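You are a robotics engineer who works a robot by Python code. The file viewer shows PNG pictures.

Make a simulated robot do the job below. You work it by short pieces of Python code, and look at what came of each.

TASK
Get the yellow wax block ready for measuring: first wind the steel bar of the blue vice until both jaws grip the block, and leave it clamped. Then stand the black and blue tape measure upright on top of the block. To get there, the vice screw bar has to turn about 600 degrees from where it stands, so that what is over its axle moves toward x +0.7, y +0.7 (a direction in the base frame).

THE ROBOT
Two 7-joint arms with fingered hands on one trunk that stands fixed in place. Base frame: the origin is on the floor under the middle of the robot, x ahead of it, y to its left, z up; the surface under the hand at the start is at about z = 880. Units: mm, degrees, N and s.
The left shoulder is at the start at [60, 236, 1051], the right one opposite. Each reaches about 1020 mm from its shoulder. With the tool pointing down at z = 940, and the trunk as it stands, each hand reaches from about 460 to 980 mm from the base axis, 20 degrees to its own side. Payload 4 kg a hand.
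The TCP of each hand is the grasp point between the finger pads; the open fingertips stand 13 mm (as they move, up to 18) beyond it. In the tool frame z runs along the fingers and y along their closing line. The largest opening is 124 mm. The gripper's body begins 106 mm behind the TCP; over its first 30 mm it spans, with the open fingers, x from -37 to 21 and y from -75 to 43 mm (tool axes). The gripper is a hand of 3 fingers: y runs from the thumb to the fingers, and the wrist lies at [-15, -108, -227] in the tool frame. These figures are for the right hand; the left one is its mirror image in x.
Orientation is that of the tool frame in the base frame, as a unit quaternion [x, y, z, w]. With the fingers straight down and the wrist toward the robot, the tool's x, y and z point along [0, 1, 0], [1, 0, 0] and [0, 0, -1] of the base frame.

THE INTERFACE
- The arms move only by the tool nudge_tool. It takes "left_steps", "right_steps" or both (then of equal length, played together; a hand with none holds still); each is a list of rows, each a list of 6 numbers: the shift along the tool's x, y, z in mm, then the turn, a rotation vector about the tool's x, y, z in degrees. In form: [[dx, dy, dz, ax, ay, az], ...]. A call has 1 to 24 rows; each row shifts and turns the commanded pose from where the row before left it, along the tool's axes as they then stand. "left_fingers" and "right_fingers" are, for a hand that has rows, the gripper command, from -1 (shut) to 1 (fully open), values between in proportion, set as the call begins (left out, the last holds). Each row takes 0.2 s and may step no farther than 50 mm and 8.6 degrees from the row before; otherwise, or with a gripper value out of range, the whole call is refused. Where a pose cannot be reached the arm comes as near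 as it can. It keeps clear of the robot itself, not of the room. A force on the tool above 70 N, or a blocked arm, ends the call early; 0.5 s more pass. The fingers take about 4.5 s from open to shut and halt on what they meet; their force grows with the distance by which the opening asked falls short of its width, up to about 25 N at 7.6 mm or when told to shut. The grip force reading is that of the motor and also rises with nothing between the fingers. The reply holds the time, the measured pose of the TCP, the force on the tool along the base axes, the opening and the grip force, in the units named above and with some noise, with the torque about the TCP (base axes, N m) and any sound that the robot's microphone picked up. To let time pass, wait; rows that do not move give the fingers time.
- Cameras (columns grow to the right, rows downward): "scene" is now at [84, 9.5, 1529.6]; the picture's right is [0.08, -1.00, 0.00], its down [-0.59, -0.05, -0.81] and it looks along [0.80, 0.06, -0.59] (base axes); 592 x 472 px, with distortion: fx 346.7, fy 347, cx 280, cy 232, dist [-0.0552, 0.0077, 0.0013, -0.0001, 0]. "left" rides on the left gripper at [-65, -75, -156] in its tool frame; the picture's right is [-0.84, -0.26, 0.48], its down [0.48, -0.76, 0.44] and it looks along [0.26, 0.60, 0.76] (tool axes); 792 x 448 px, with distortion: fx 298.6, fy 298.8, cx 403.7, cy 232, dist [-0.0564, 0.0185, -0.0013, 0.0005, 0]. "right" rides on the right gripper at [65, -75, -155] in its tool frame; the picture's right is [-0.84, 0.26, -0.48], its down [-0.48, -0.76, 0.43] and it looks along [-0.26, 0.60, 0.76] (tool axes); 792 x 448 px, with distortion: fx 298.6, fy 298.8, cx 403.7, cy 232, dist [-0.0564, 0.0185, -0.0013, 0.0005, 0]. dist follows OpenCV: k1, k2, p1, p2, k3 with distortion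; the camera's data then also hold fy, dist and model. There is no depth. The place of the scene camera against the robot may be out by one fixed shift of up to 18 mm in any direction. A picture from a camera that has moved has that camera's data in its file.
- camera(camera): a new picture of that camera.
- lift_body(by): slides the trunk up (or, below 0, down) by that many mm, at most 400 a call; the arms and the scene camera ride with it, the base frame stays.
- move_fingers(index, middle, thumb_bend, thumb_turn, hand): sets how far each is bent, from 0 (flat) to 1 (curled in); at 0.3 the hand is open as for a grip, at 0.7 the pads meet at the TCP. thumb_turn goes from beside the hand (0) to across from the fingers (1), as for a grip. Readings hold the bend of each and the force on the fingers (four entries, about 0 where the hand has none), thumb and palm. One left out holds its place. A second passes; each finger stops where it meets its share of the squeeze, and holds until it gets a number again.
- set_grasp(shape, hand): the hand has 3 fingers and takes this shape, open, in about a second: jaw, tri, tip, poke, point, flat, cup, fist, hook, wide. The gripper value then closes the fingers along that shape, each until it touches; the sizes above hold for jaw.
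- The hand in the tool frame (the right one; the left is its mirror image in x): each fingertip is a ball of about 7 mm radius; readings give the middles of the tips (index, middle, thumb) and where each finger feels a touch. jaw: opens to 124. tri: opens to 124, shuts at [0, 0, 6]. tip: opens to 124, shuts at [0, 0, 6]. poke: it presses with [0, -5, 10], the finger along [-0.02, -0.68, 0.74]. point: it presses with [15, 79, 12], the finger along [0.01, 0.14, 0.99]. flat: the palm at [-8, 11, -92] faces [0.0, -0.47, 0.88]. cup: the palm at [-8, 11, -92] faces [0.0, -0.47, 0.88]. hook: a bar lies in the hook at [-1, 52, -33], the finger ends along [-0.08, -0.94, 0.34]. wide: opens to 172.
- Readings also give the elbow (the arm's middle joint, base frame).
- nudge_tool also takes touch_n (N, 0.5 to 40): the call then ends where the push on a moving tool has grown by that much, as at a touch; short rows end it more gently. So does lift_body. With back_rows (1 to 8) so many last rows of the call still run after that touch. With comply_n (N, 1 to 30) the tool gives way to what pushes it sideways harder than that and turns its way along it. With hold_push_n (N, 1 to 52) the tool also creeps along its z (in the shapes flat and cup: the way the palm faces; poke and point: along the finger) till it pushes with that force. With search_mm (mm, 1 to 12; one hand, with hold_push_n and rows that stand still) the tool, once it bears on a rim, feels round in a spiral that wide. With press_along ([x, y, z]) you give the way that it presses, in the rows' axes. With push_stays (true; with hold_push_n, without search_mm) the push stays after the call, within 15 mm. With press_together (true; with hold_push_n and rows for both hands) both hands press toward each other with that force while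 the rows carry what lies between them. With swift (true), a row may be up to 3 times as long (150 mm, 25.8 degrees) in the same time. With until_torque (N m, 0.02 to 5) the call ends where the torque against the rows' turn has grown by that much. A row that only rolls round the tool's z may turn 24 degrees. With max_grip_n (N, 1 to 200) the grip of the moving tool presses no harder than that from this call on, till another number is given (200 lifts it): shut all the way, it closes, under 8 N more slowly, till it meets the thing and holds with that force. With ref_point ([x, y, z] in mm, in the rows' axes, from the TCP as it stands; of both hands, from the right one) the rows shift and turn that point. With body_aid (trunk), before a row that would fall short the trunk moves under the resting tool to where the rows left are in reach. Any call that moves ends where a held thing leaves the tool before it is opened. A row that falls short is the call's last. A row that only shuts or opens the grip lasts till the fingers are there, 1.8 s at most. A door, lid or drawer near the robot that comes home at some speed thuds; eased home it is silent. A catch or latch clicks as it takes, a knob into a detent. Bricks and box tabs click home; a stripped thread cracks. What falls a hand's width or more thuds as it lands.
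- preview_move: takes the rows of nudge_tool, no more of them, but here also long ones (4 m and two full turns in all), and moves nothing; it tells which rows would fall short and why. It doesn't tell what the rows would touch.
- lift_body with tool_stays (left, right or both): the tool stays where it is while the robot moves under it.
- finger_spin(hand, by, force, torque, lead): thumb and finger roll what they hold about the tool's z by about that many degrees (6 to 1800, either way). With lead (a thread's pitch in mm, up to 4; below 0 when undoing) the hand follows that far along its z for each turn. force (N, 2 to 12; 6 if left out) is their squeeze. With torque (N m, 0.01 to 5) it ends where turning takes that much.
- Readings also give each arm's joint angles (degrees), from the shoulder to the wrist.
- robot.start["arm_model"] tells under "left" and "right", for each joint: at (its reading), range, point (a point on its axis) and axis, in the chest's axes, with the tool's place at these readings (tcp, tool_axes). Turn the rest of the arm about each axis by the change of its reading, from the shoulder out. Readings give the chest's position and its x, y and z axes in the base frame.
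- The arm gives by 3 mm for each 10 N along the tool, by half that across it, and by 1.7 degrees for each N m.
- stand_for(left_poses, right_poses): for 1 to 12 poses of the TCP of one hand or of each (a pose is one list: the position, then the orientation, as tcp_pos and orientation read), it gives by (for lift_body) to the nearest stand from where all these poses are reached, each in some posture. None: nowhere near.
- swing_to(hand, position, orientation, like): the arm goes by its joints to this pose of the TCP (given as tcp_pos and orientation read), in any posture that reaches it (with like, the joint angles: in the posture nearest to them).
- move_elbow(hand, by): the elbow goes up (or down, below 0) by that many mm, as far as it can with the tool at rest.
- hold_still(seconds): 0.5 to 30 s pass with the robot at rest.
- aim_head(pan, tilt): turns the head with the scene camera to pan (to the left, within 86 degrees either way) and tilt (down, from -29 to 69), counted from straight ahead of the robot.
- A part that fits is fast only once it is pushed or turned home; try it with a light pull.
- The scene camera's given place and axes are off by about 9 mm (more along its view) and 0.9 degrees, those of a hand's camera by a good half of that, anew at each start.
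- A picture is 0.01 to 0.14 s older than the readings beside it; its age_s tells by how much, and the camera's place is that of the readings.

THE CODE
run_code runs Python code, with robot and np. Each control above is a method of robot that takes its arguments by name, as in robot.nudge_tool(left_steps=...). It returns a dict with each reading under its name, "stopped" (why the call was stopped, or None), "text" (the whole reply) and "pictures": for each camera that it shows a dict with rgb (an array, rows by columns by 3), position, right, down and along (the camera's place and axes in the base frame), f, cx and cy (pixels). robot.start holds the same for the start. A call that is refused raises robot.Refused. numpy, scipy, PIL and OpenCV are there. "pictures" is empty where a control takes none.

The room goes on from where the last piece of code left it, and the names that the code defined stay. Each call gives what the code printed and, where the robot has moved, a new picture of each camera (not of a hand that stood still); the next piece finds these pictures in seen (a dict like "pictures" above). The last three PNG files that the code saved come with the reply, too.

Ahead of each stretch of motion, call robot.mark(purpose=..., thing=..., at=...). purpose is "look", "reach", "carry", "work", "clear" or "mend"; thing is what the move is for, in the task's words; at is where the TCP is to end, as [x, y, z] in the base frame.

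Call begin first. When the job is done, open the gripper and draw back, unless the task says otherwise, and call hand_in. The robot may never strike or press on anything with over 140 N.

Request:
begin()

```text
The code runs in /workdir/runs/start0.
t: 0.0
left_tcp_pos: [463.6, 430.7, 1174.0]
left_orientation: [0.707, 0.707, -0.001, -0.001]
left_contact_force: [0.6, 0.3, -0.2]
left_moment: [0.02, 0.01, 0.0]
left_finger_gap: 123.6
left_gripper_force: 0.0
left_shape: jaw
left_bend: [0.3, 0.3, 0.3, 0.98]
left_finger forces: [0.0, 0.0, 0.0, 0.0, 0.1, 0.0]
left_fingertips: [[-8.2, 69.4, 4.6], [8.9, 69.4, 4.8], [0.0, -68.4, 1.5]]
left_joint angles: [17.5, -15.6, 2.4, 110.4, -8.0, 44.4, -18.1]
left_elbow: [-6.7, 348.9, 1427.4]
right_tcp_pos: [699.8, -85.9, 1220.2]
right_orientation: [0.707, 0.707, 0.0, -0.001]
right_contact_force: [0.7, 0.2, -0.1]
right_moment: [0.01, 0.03, 0.02]
right_finger_gap: 123.9
right_gripper_force: 0.1
right_shape: jaw
right_bend: [0.3, 0.3, 0.3, 0.98]
right_finger forces: [0.0, 0.0, 0.0, 0.0, 0.1, 0.0]
right_fingertips: [[8.1, 69.2, 5.7], [-8.9, 69.2, 4.6], [-0.3, -69.1, 2.7]]
right_joint angles: [-42.1, 29.1, -25.6, 69.7, -20.6, 55.5, 23.3]
right_elbow: [236.4, -216.8, 1408.4]
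trunk travel left (down, up): [-414.0, 176.0]
chest position: [0.5, -0.3, 1049.9]
chest axes: [[1.0, 0.0004, -0.0014], [-0.0004, 1.0, -0.0007], [0.0014, 0.0007, 1.0]]
head pan, tilt: [4.3, 36.2]
at 0 s; pictures: scene, right, left
```

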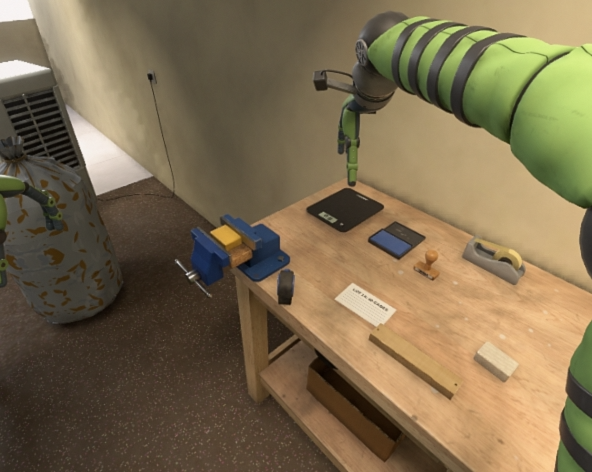

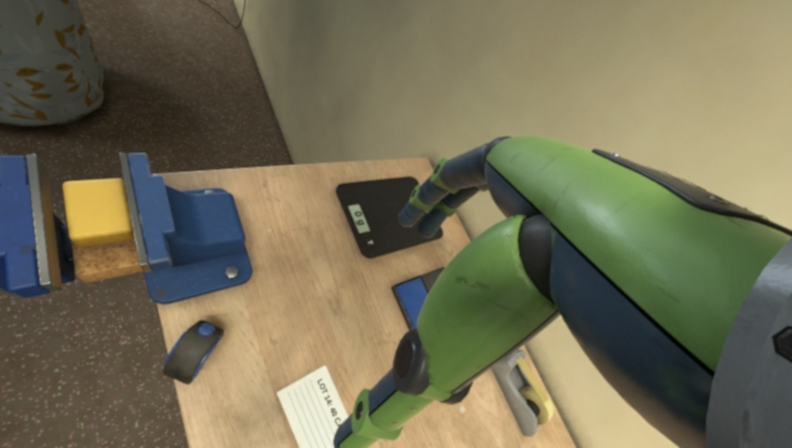

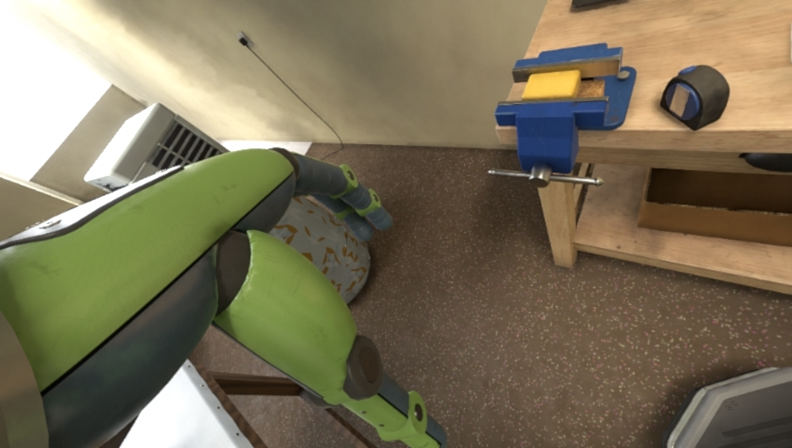

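```python
import cv2, json
from PIL import Image
S=robot.start
print({k:v for k,v in S.items() if k not in('pictures','text')})
P0=S['pictures']
for k,v in P0.items():
    print(k,{a:b for a,b in v.items() if a!='rgb'})
def crop(p,x0,y0,x1,y1,s,name,grid=True):
    im=np.ascontiguousarray(p['rgb'][y0:y1,x0:x1])
    im=cv2.resize(im,None,fx=s,fy=s,interpolation=cv2.INTER_CUBIC)
    if grid:
        for x in range((x0//10+1)*10,x1,10):
            X=int((x-x0+.5)*s); cv2.line(im,(X,0),(X,8),(255,255,255),1)
            if x%20==0: cv2.putText(im,str(x),(X-12,20),0,.4,(255,255,255),1)
        for y in range((y0//10+1)*10,y1,10):
            Y=int((y-y0+.5)*s); cv2.line(im,(0,Y),(8,Y),(255,255,255),1)
            if y%20==0: cv2.putText(im,str(y),(10,Y+4),0,.4,(255,255,255),1)
    Image.fromarray(im).save(name)
crop(P0['scene'],160,200,320,320,7,'a.png')
crop(P0['left'],470,30,750,210,4,'b.png')
crop(P0['right'],0,130,280,400,4,'c.png')
```

```text
{'stopped': None, 't': 0.0, 'left_tcp_pos': [463.6, 430.7, 1174.0], 'left_orientation': [0.707, 0.707, -0.001, -0.001], 'left_contact_force': [0.6, 0.3, -0.2], 'left_moment': [0.02, 0.01, 0.0], 'left_finger_gap': 123.6, 'left_gripper_force': 0.0, 'left_shape': 'jaw', 'left_bend': [0.3, 0.3, 0.3, 0.98], 'left_finger forces': [0.0, 0.0, 0.0, 0.0, 0.1, 0.0], 'left_fingertips': [[-8.2, 69.4, 4.6], [8.9, 69.4, 4.8], [0.0, -68.4, 1.5]], 'left_joint angles': [17.5, -15.6, 2.4, 110.4, -8.0, 44.4, -18.1], 'left_elbow': [-6.7, 348.9, 1427.4], 'right_tcp_pos': [699.8, -85.9, 1220.2], 'right_orientation': [0.707, 0.707, 0.0, -0.001], 'right_contact_force': [0.7, 0.2, -0.1], 'right_moment': [0.01, 0.03, 0.02], 'right_finger_gap': 123.9, 'right_gripper_force': 0.1, 'right_shape': 'jaw', 'right_bend': [0.3, 0.3, 0.3, 0.98], 'right_finger forces':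 [0.0, 0.0, 0.0, 0.0, 0.1, 0.0], 'right_fingertips': [[8.1, 69.2, 5.7], [-8.9, 69.2, 4.6], [-0.3, -69.1, 2.7]], 'right_joint angles': [-42.1, 29.1, -25.6, 69.7, -20.6, 55.5, 23.3], 'right_elbow': [236.4, -216.8, 1408.4], 'trunk travel left (down, up)': [-414.0, 176.0], 'chest position': [0.5, -0.3, 1049.9], 'chest axes': [[1.0, 0.0004, -0.0014], [-0.0004, 1.0, -0.0007], [0.0014, 0.0007, 1.0]], 'head pan, tilt': [4.3, 36.2], 'arm_model': {'left': {'at': [17.55, -15.6, 2.4, 110.42, -8.01, 44.45, -18.11], 'range': [[-129.0, 129.0], [-84.0, 118.0], [-147.0, 147.0], [2.0, 147.0], [-164.0, 164.0], [-115.0, 115.0], [-172.0, 172.0]], 'point': [[58.8, 175.9, -161.2], [58.6, 234.8, 0.5], [27.8, 265.1, 111.7], [-7.4, 348.4, 377.8], [110.1, 388.2, 394.5], [353.0, 443.3, 352.2], [395.2, 443.3, 296.3]], 'axis': [[-0.0013, 0.3422, 0.9396], [-0.3011, 0.8959, -0.3267], [0.2577, -0.2534, -0.9324], [-0.2624, 0.9104, -0.32], [-0.9614, -0.2181, 0.1677], [-0.2483, 0.9505, -0.1869], [-0.6033, -0.0008, 0.7976]], 'slides': [False, False, False, False, False, False, False], 'tcp': [461.0, 428.4, 125.6], 'tool_axes': [[-0.0004, 1.0, 0.0007], [1.0, 0.0004, 0.0018], [0.0018, 0.0007, -1.0]]}, 'right': {'at': [-42.12, 29.07, -25.59, 69.75, -20.62, 55.51, 23.31], 'range': [[-129.0, 129.0], [-84.0, 118.0], [-147.0, 147.0], [2.0, 147.0], [-164.0, 164.0], [-115.0, 115.0], [-172.0, 172.0]], 'point': [[58.8, -177.2, -161.4], [58.6, -236.3, 0.2], [101.4, -235.7, 111.5], [235.7, -220.5, 358.0], [349.4, -186.1, 397.6], [588.1, -103.6, 398.9], [630.3, -103.6, 343.1]], 'axis': [[0.0013, 0.3436, -0.9391], [-0.671, 0.6966, 0.2539], [0.3591, 0.0057, 0.9333], [-0.3249, 0.9382, 0.1193], [0.9451, 0.3267, 0.0053], [-0.3161, 0.9184, -0.238], [0.6032, 0.0009, -0.7976]], 'slides': [False, False, False, False, False, False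, False], 'tcp': [696.0, -88.3, 172.4], 'tool_axes': [[-0.0005, 1.0, 0.0008], [1.0, 0.0005, 0.0017], [0.0017, 0.0008, -1.0]]}}}
scene {'position': array([  84. ,    9.5, 1529.6]), 'right': array([ 7.530e-02, -9.972e-01,  6.000e-04]), 'down': array([-0.5905, -0.0451, -0.8058]), 'along': array([ 0.8035,  0.0603, -0.5922]), 'f': 346.7, 'cx': 280.0, 'cy': 232.0, 'fy': 347.0, 'dist': array([-0.0552,  0.0077,  0.0013, -0.0001,  0.    ]), 'model': 'radial', 'age_s': 0.038}
right {'position': array([ 624.7,  -21.2, 1378.8]), 'right': array([ 0.2577, -0.8364,  0.4837]), 'down': array([-0.7594, -0.4848, -0.4339]), 'along': array([ 0.5974, -0.2555, -0.7601]), 'f': 298.6, 'cx': 403.7, 'cy': 232.0, 'fy': 298.8, 'dist': array([-0.0564,  0.0185, -0.0013,  0.0005,  0.    ]), 'model': 'radial', 'age_s': 0.03}
left {'position': array([ 389.6,  365.9, 1330.9]), 'right': array([-0.2574, -0.8381, -0.4808]), 'down': array([-0.7603,  0.4828, -0.4345]), 'along': array([ 0.5963,  0.2537, -0.7616]), 'f': 298.6, 'cx': 403.7, 'cy': 232.0, 'fy': 298.8, 'dist': array([-0.0564,  0.0185, -0.0013,  0.0005,  0.    ]), 'model': 'radial', 'age_s': 0.048}
at 0 s; pictures: a.png, b.png, c.png
```

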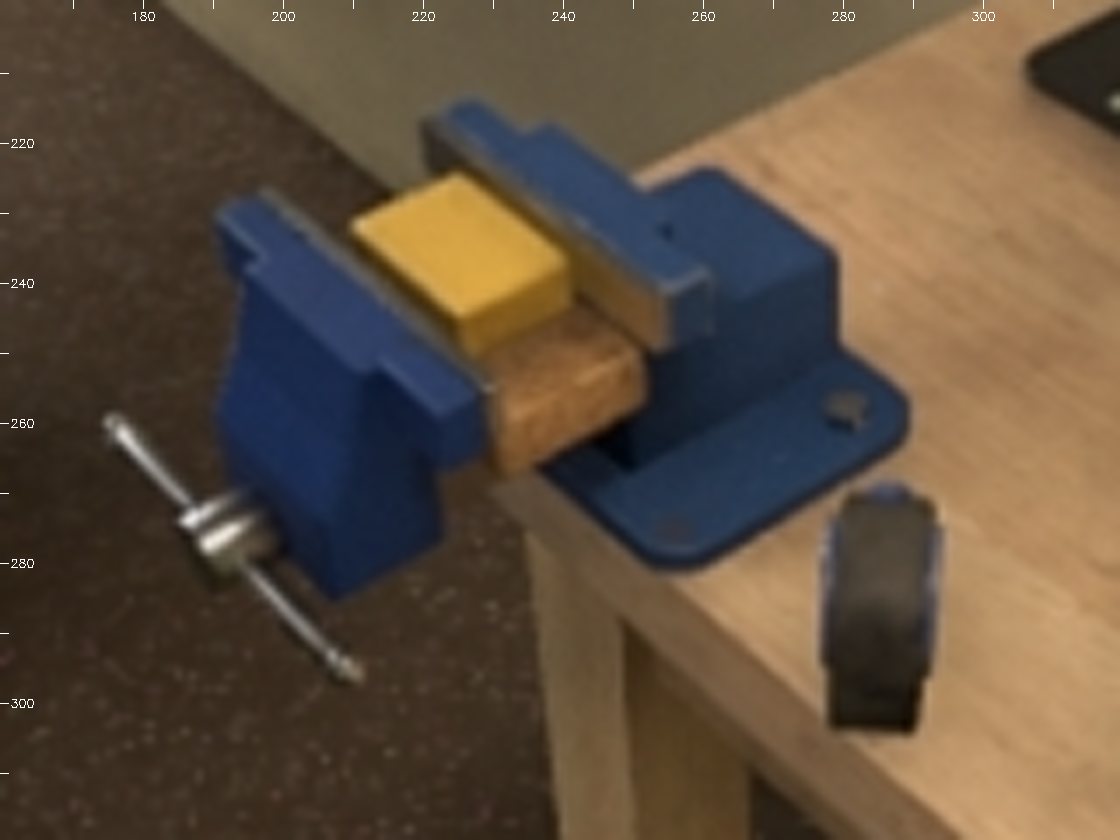

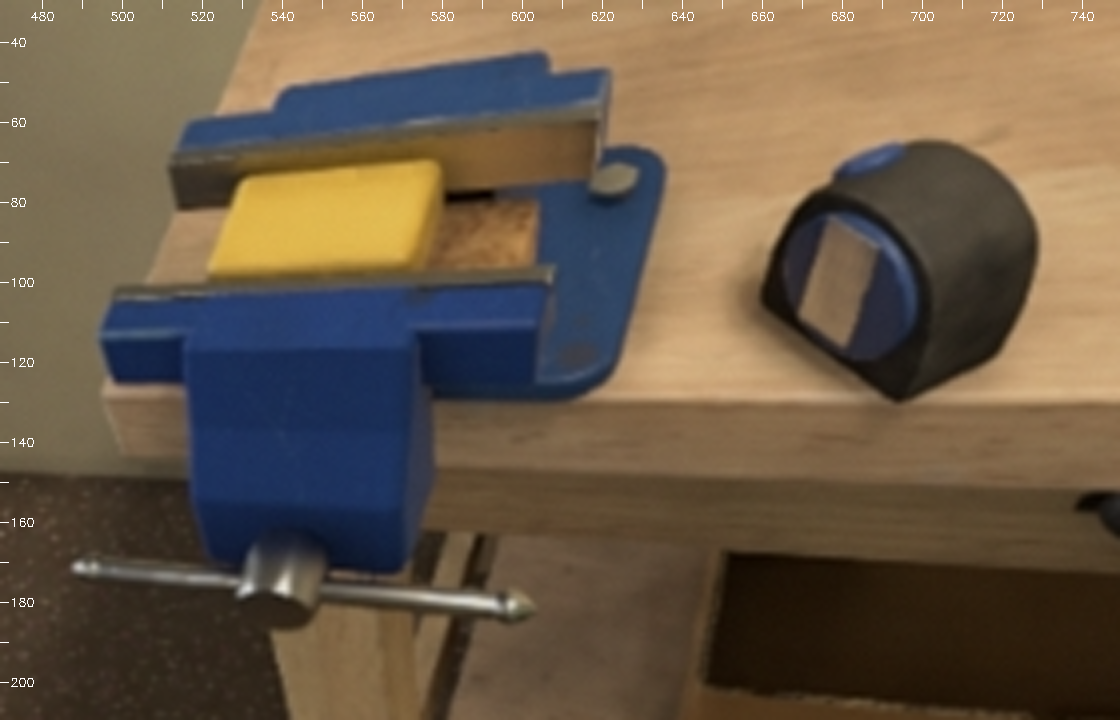

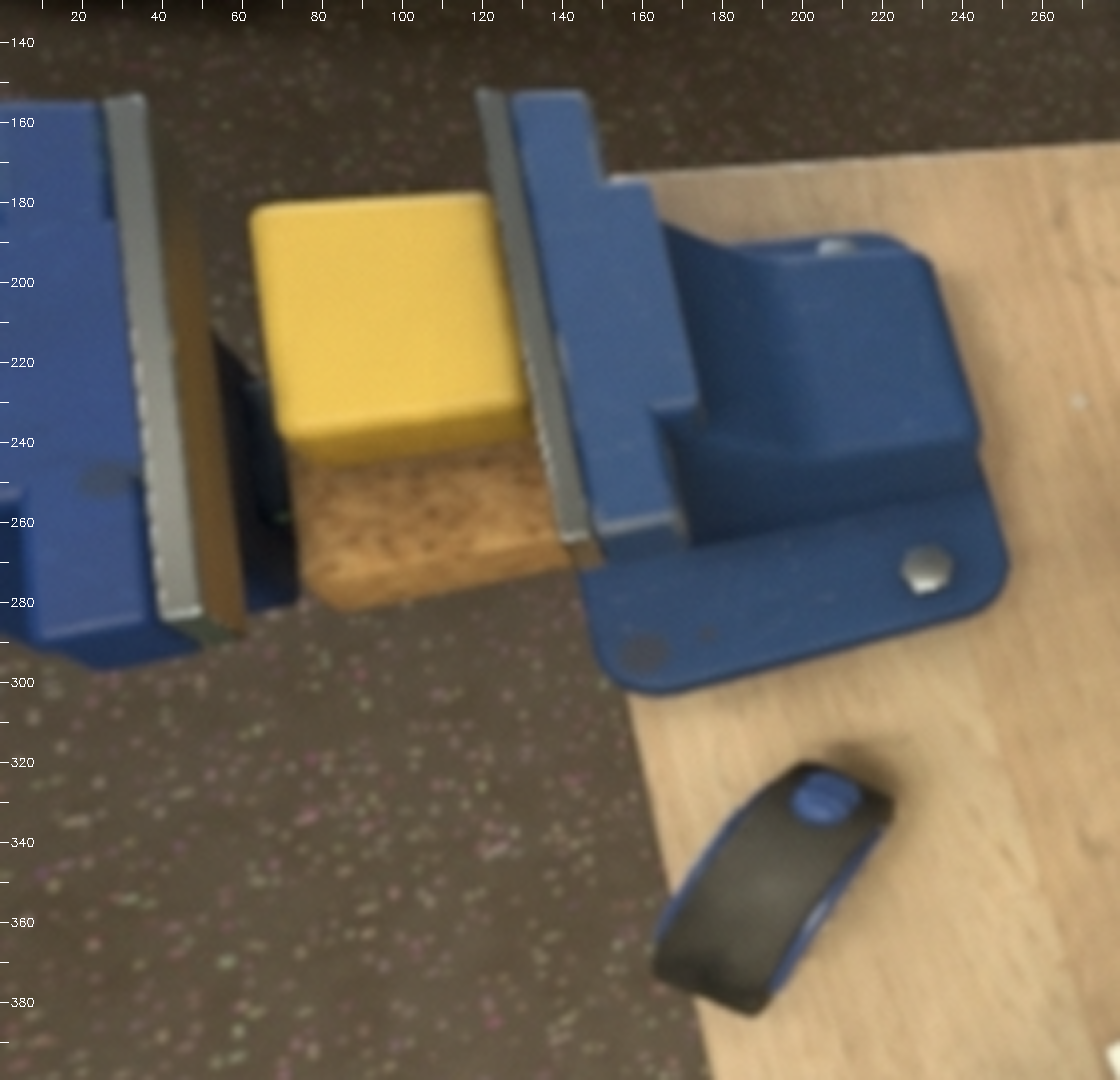

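```python
from scipy.spatial.transform import Rotation as Rot
from scipy.optimize import least_squares
np.set_printoptions(precision=3,suppress=True,linewidth=160)
def Kof(p): return np.array([[p['f'],0,p['cx']],[0,p['fy'],p['cy']],[0,0,1.]])
def Rof(p): return np.array([p['right'],p['down'],p['along']]).T
def ray(p,uv):
    n=cv2.undistortPointsIter(np.array([[uv]],float),Kof(p),np.array(p['dist']),None,None,(3,100,1e-9))[0,0]
    d=Rof(p)@np.array([n[0],n[1],1]); return np.array(p['position'],float),d/np.linalg.norm(d)
def proj(p,X):
    X=np.atleast_2d(X).astype(float); c=(X-p['position'])@Rof(p)
    return cv2.projectPoints(c,np.zeros(3),np.zeros(3),Kof(p),np.array(p['dist']))[0][:,0]
def tri(obs):
    A=np.zeros((3,3));b=np.zeros(3);rs=[ray(p,uv) for p,uv in obs]
    for o,d in rs:
        M=np.eye(3)-np.outer(d,d);A+=M;b+=M@o
    X=np.linalg.solve(A,b)
    return X,np.array([np.linalg.norm(np.cross(X-o,d)) for o,d in rs])
def onz(p,uv,z):
    o,d=ray(p,uv);return o+d*(z-o[2])/d[2]
sc,le,ri=P0['scene'],P0['left'],P0['right']
def A(x,y):return (160+x/7-.5,200+y/7-.5)
def B(x,y):return (470+x/4-.5,30+y/4-.5)
def C(x,y):return (x/4-.5,130+y/4-.5)
F={'barA':[(sc,A(117,428)),(le,B(86,568))],
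'barB':[(sc,A(345,667)),(le,B(517,605))],
'hub':[(sc,A(222,540)),(le,B(280,585))],
'fixjaw_near':[(sc,A(668,287)),(le,B(600,118)),(ri,C(562,542))],
'fixjaw_far':[(sc,A(421,124)),(le,B(168,165)),(ri,C(477,90))],
'movjaw_near':[(sc,A(497,385)),(le,B(555,266)),(ri,C(201,612))],
'movjaw_far':[(sc,A(270,187)),(le,B(113,288)),(ri,C(144,94))],
'blk_mov_far':[(sc,A(352,223)),(le,B(208,272)),(ri,C(251,208))],
'blk_mov_near':[(sc,A(465,320)),(le,B(412,260)),(ri,C(283,432))],
'blk_fix_near':[(sc,A(571,263)),(le,B(438,160)),(ri,C(525,398))],
'blk_fix_far':[(sc,A(458,172)),(le,B(240,178)),(ri,C(487,192))],
'bolt':[(sc,A(846,407)),(le,B(614,178)),(ri,C(927,567))],
'spot':[(sc,A(675,528)),(le,B(577,353)),(ri,C(645,652))],
'button':[(sc,A(885,490)),(le,B(870,158)),(ri,C(826,797))],
}
for k,v in F.items():
    print(k,*tri(v), tri(v[1:])[0] if len(v)>2 else '')
```

```text
barA [712.092 320.731 953.834] [7.983 7.983] 
barB [609.216 213.411 949.138] [7.839 7.839] 
hub [660.461 267.905 952.2  ] [7.898 7.898] 
fixjaw_near [ 709.168  115.89  1022.13 ] [15.144 11.059  9.39 ] [ 708.762  116.075 1006.835]
fixjaw_far [ 809.021  217.715 1018.455] [13.091  6.2    9.819] [ 810.703  217.142 1007.06 ]
movjaw_near [ 664.768  162.344 1018.533] [11.678  7.187  9.293] [ 664.165  161.34  1006.723]
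movjaw_far [ 765.71   263.039 1018.048] [13.197  6.054 10.094] [ 766.732  262.948 1006.657]
blk_mov_far [ 753.747  231.643 1011.458] [13.93   7.204 10.561] [754.679 231.63  998.658]
blk_mov_near [ 706.61   183.084 1010.564] [11.647  7.367  7.966] [706.475 183.078 999.171]
blk_fix_near [ 739.569  151.85  1011.068] [12.114  7.25   9.352] [740.245 151.111 999.011]
blk_fix_far [ 786.946  199.801 1012.044] [13.968  6.816 11.342] [788.653 199.048 999.142]
bolt [773.204  58.506 922.118] [12.663  9.151 10.14 ] [776.034  55.137 904.653]
spot [711.693 115.943 913.978] [12.267  8.843 10.116] [712.58  114.034 897.32 ]
button [686.48   38.518 961.475] [11.919  9.374  9.362] [686.987  34.498 945.179]
at 0 s; pictures: none, as the robot has not moved
```

```python
def avgpic(cam,n=6):
    ps=[robot.camera(camera=cam)['pictures'][cam] for i in range(n)]
    p=dict(ps[-1]); p['rgb']=np.mean([q['rgb'].astype(float) for q in ps],0).round().astype(np.uint8)
    for k in('position','right','down','along'): p[k]=np.mean([q[k] for q in ps],0)
    return p
sc,le,ri=avgpic('scene'),avgpic('left'),avgpic('right')
def pose(r,h): return np.array(r[h+'_tcp_pos'],float),Rot.from_quat(r[h+'_orientation']).as_matrix()
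def tips(r,h):
    p,R=pose(r,h); return p+np.array(r[h+'_fingertips'])@R.T
def crop2(p,x0,y0,x1,y1,s,name=None,pts=None,lines=None,rad=None,gam=1.0):
    im=np.ascontiguousarray(p['rgb'][y0:y1,x0:x1]); im=(255*(im/255.)**gam).astype(np.uint8)
    im=cv2.resize(im,None,fx=s,fy=s,interpolation=cv2.INTER_CUBIC)
    T=lambda uv:tuple(int(round(a)) for a in ((uv[0]-x0+.5)*s,(uv[1]-y0+.5)*s))
    if pts is not None:
        for X in pts:
            uv=proj(p,X)[0]; cv2.circle(im,T(uv),2,(255,0,0),-1)
            if rad:
                d=X-p['position'];d/=np.linalg.norm(d);e=np.cross(d,[0,0,1]);e/=np.linalg.norm(e);g=np.cross(d,e)
                c=[T(u) for u in proj(p,[X+rad*(np.cos(t)*e+np.sin(t)*g) for t in np.linspace(0,6.283,30)])]
                cv2.polylines(im,[np.array(c)],True,(255,0,0),1)
    if lines is not None:
        for L in lines: cv2.polylines(im,[np.array([T(u) for u in proj(p,L)])],False,(0,255,255),1)
    if name: Image.fromarray(im).save(name)
    return im
print(proj(sc,tips(S,'right')),proj(sc,tips(S,'left')),proj(le,tips(S,'left')),proj(ri,tips(S,'right')))
Image.fromarray(np.hstack([crop2(sc,315,120,385,200,8,pts=tips(S,'right'),rad=7,gam=.7),crop2(sc,15,175,85,255,8,pts=tips(S,'left'),rad=7,gam=.7)])).save('a.png')
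Image.fromarray(np.hstack([crop2(le,330,175,410,255,8,pts=tips(S,'left'),rad=7,gam=.7),crop2(ri,385,175,465,255,8,pts=tips(S,'right'),rad=7,gam=.7)])).save('b.png')
```

```text
[[345.278 162.858]
 [353.4   162.694]
 [356.212 194.507]] [[ 65.605 235.955]
 [ 56.758 235.612]
 [  6.989 290.73 ]] [[394.863 216.681]
 [376.368 227.94 ]
 [445.953 430.783]] [[410.323 217.679]
 [429.424 228.037]
 [358.757 429.634]]
at 0 s; pictures: a.png, b.png
```

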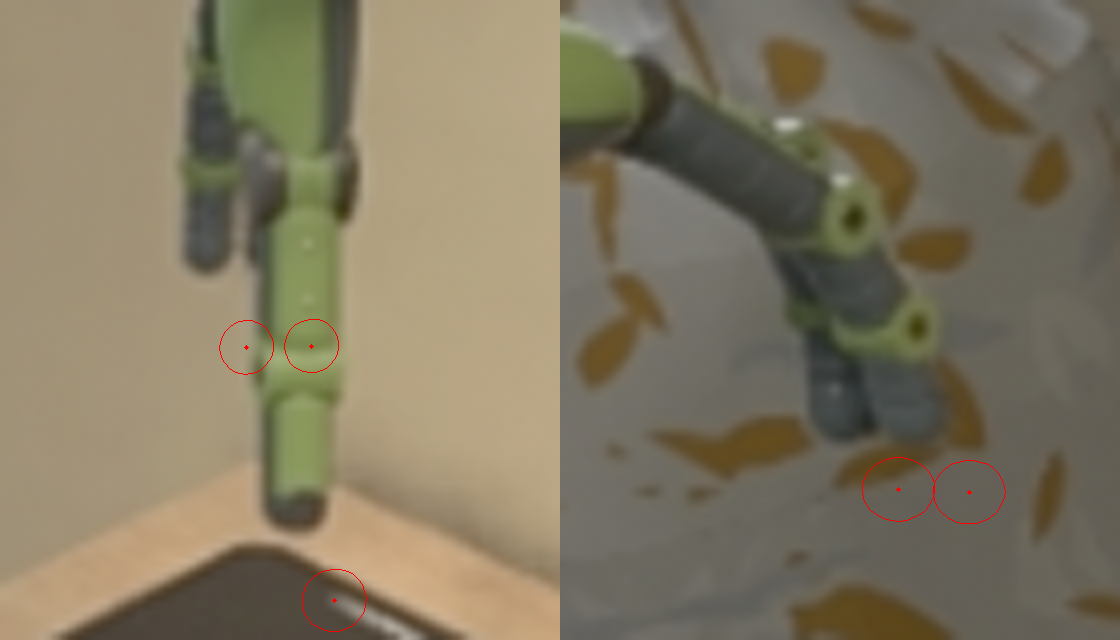

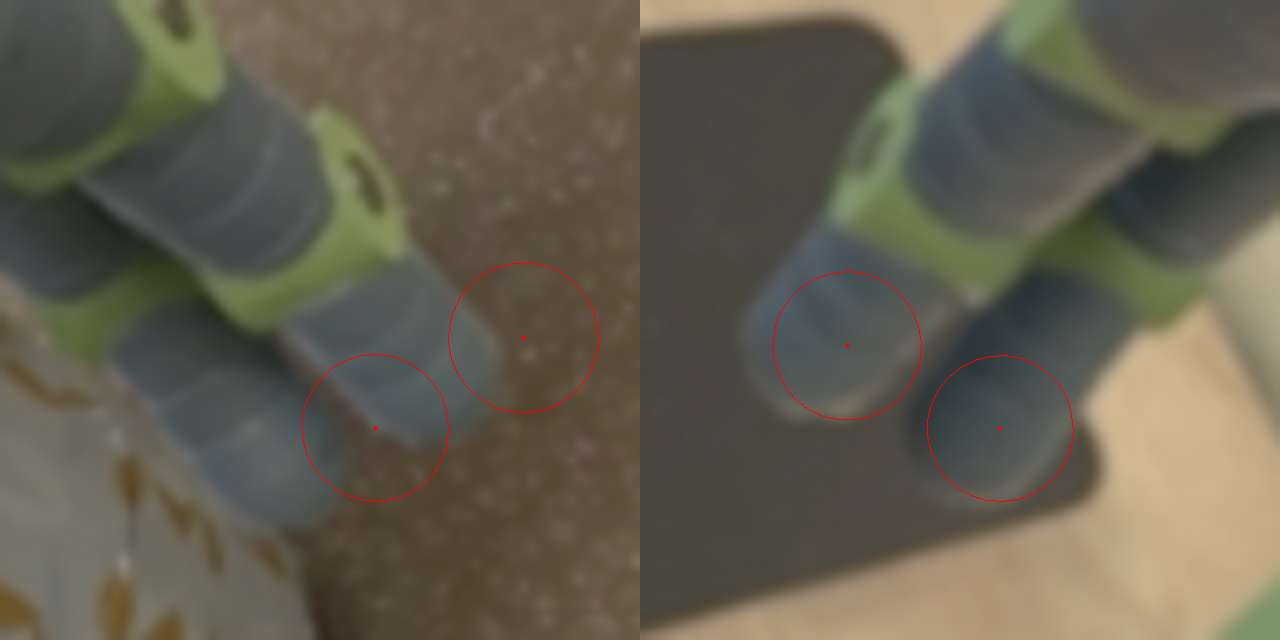

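```python
Image.fromarray(np.vstack([np.hstack([crop2(le,395,388,475,448,8,pts=tips(S,'left'),rad=7,gam=.7),crop2(ri,320,388,400,448,8,pts=tips(S,'right'),rad=7,gam=.7)]),
 np.hstack([crop2(le,205,10,285,70,8),crop2(sc,110,50,190,110,8)])])).save('a.png')
crop2(sc,230,170,470,420,5,'b.png')
crop2(ri,260,140,500,448,4,'c.png');
```

```text
at 0 s; pictures: a.png, b.png, c.png
```

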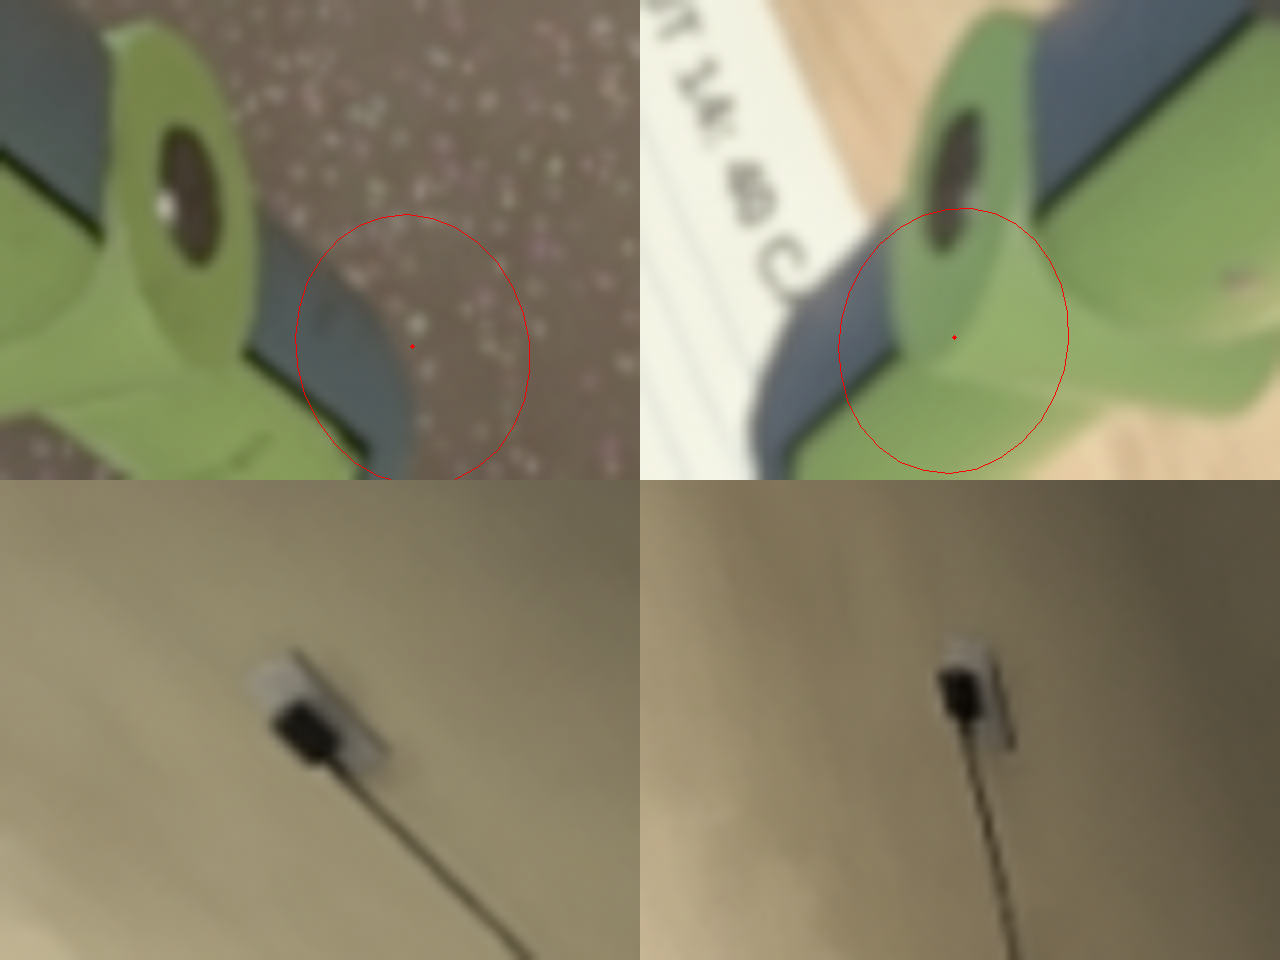

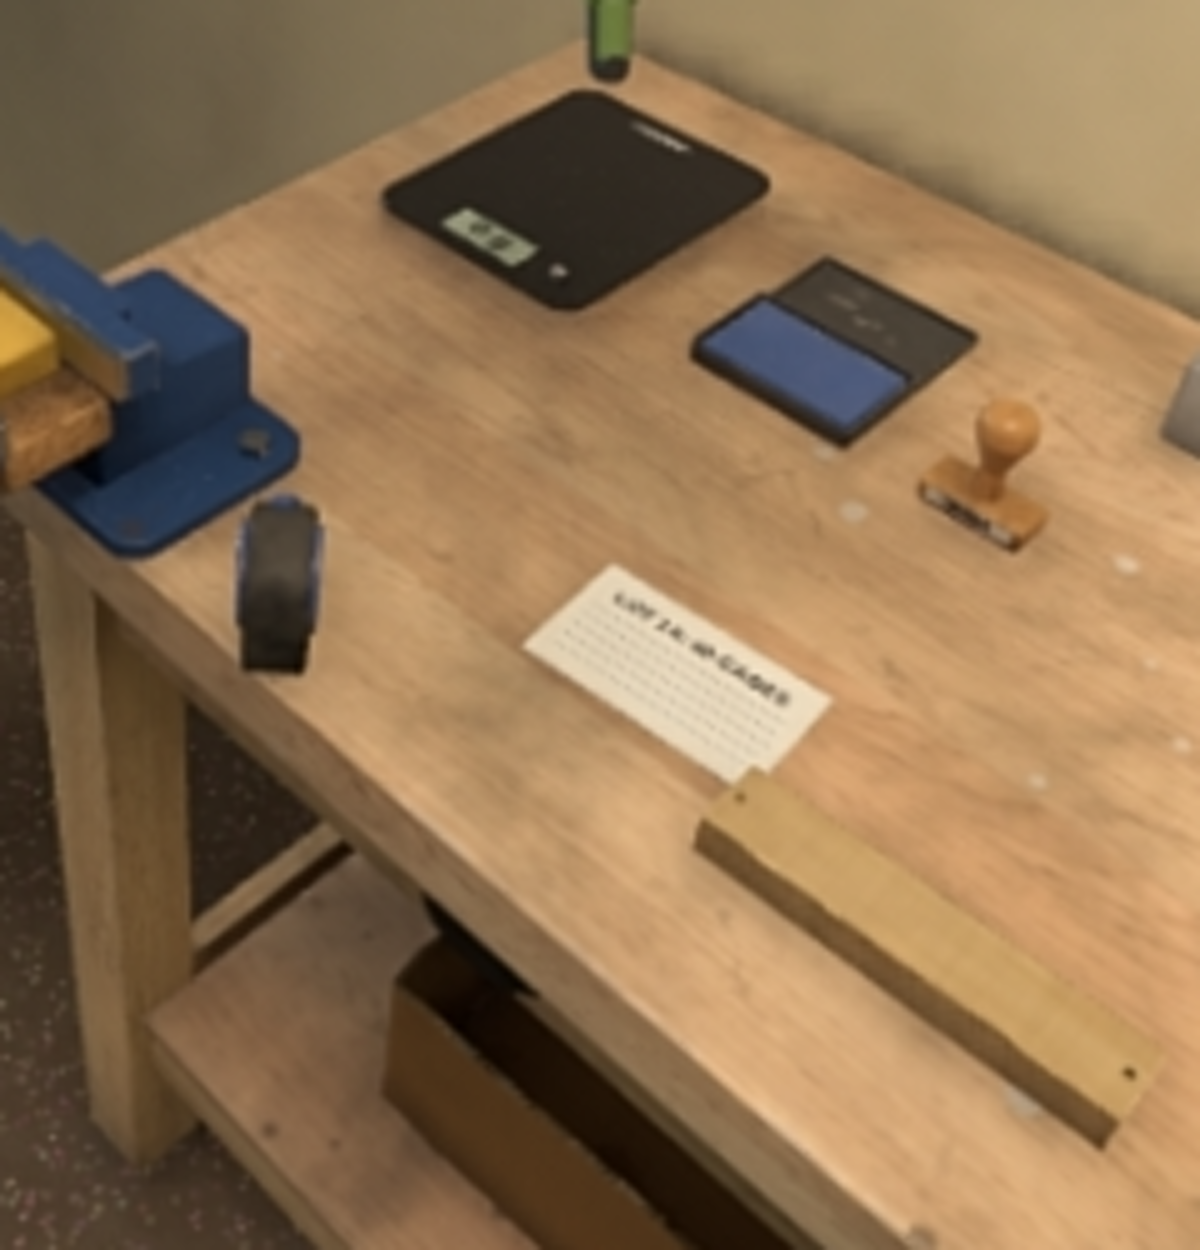

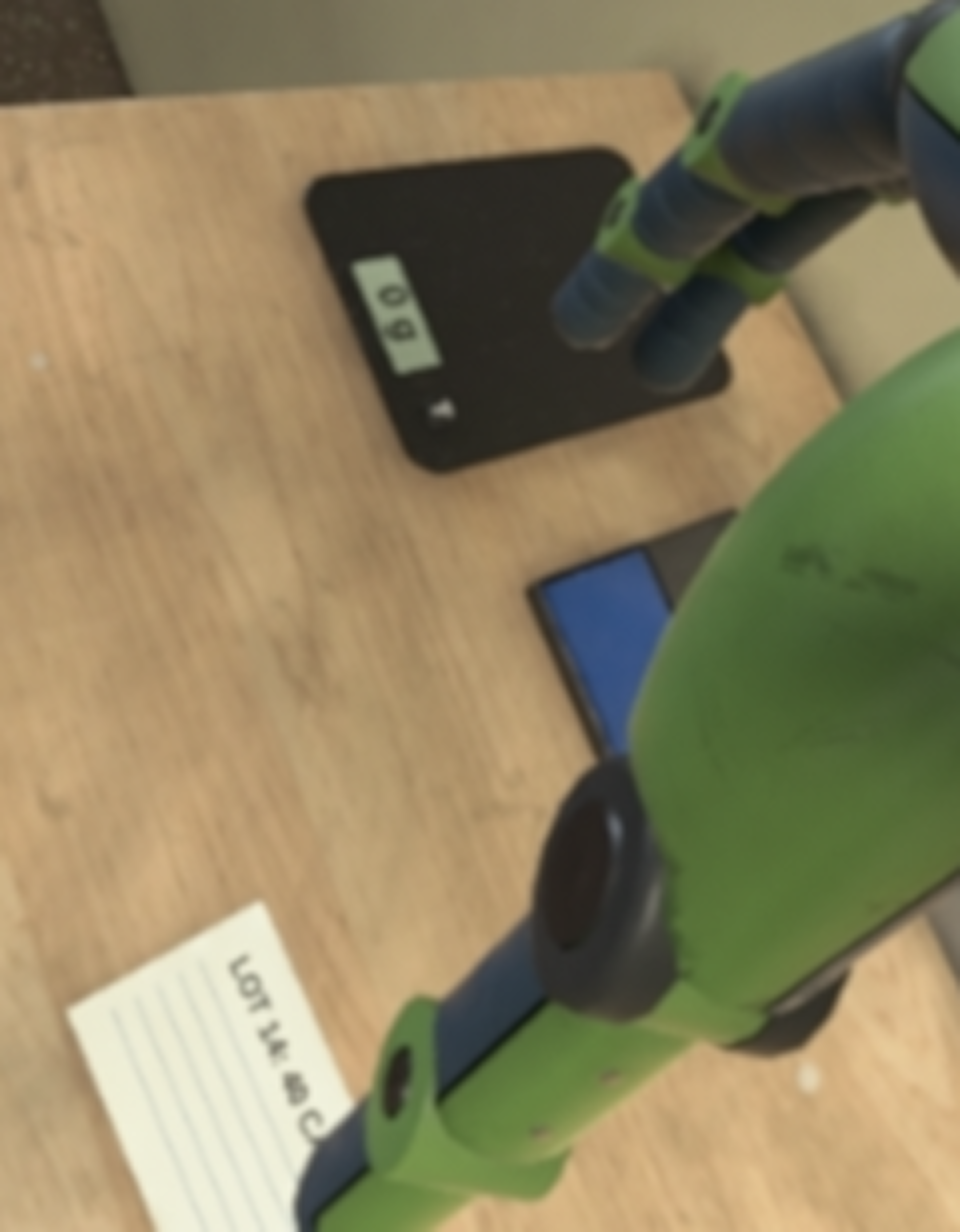

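```python
crop2(sc,165,205,305,315,9,'d.png',gam=.7)
crop2(le,480,35,650,200,7,'e.png',gam=.7)
crop2(le,480,100,792,300,4,'f.png',gam=.7);
```

```text
at 0 s; pictures: d.png, e.png, f.png
```

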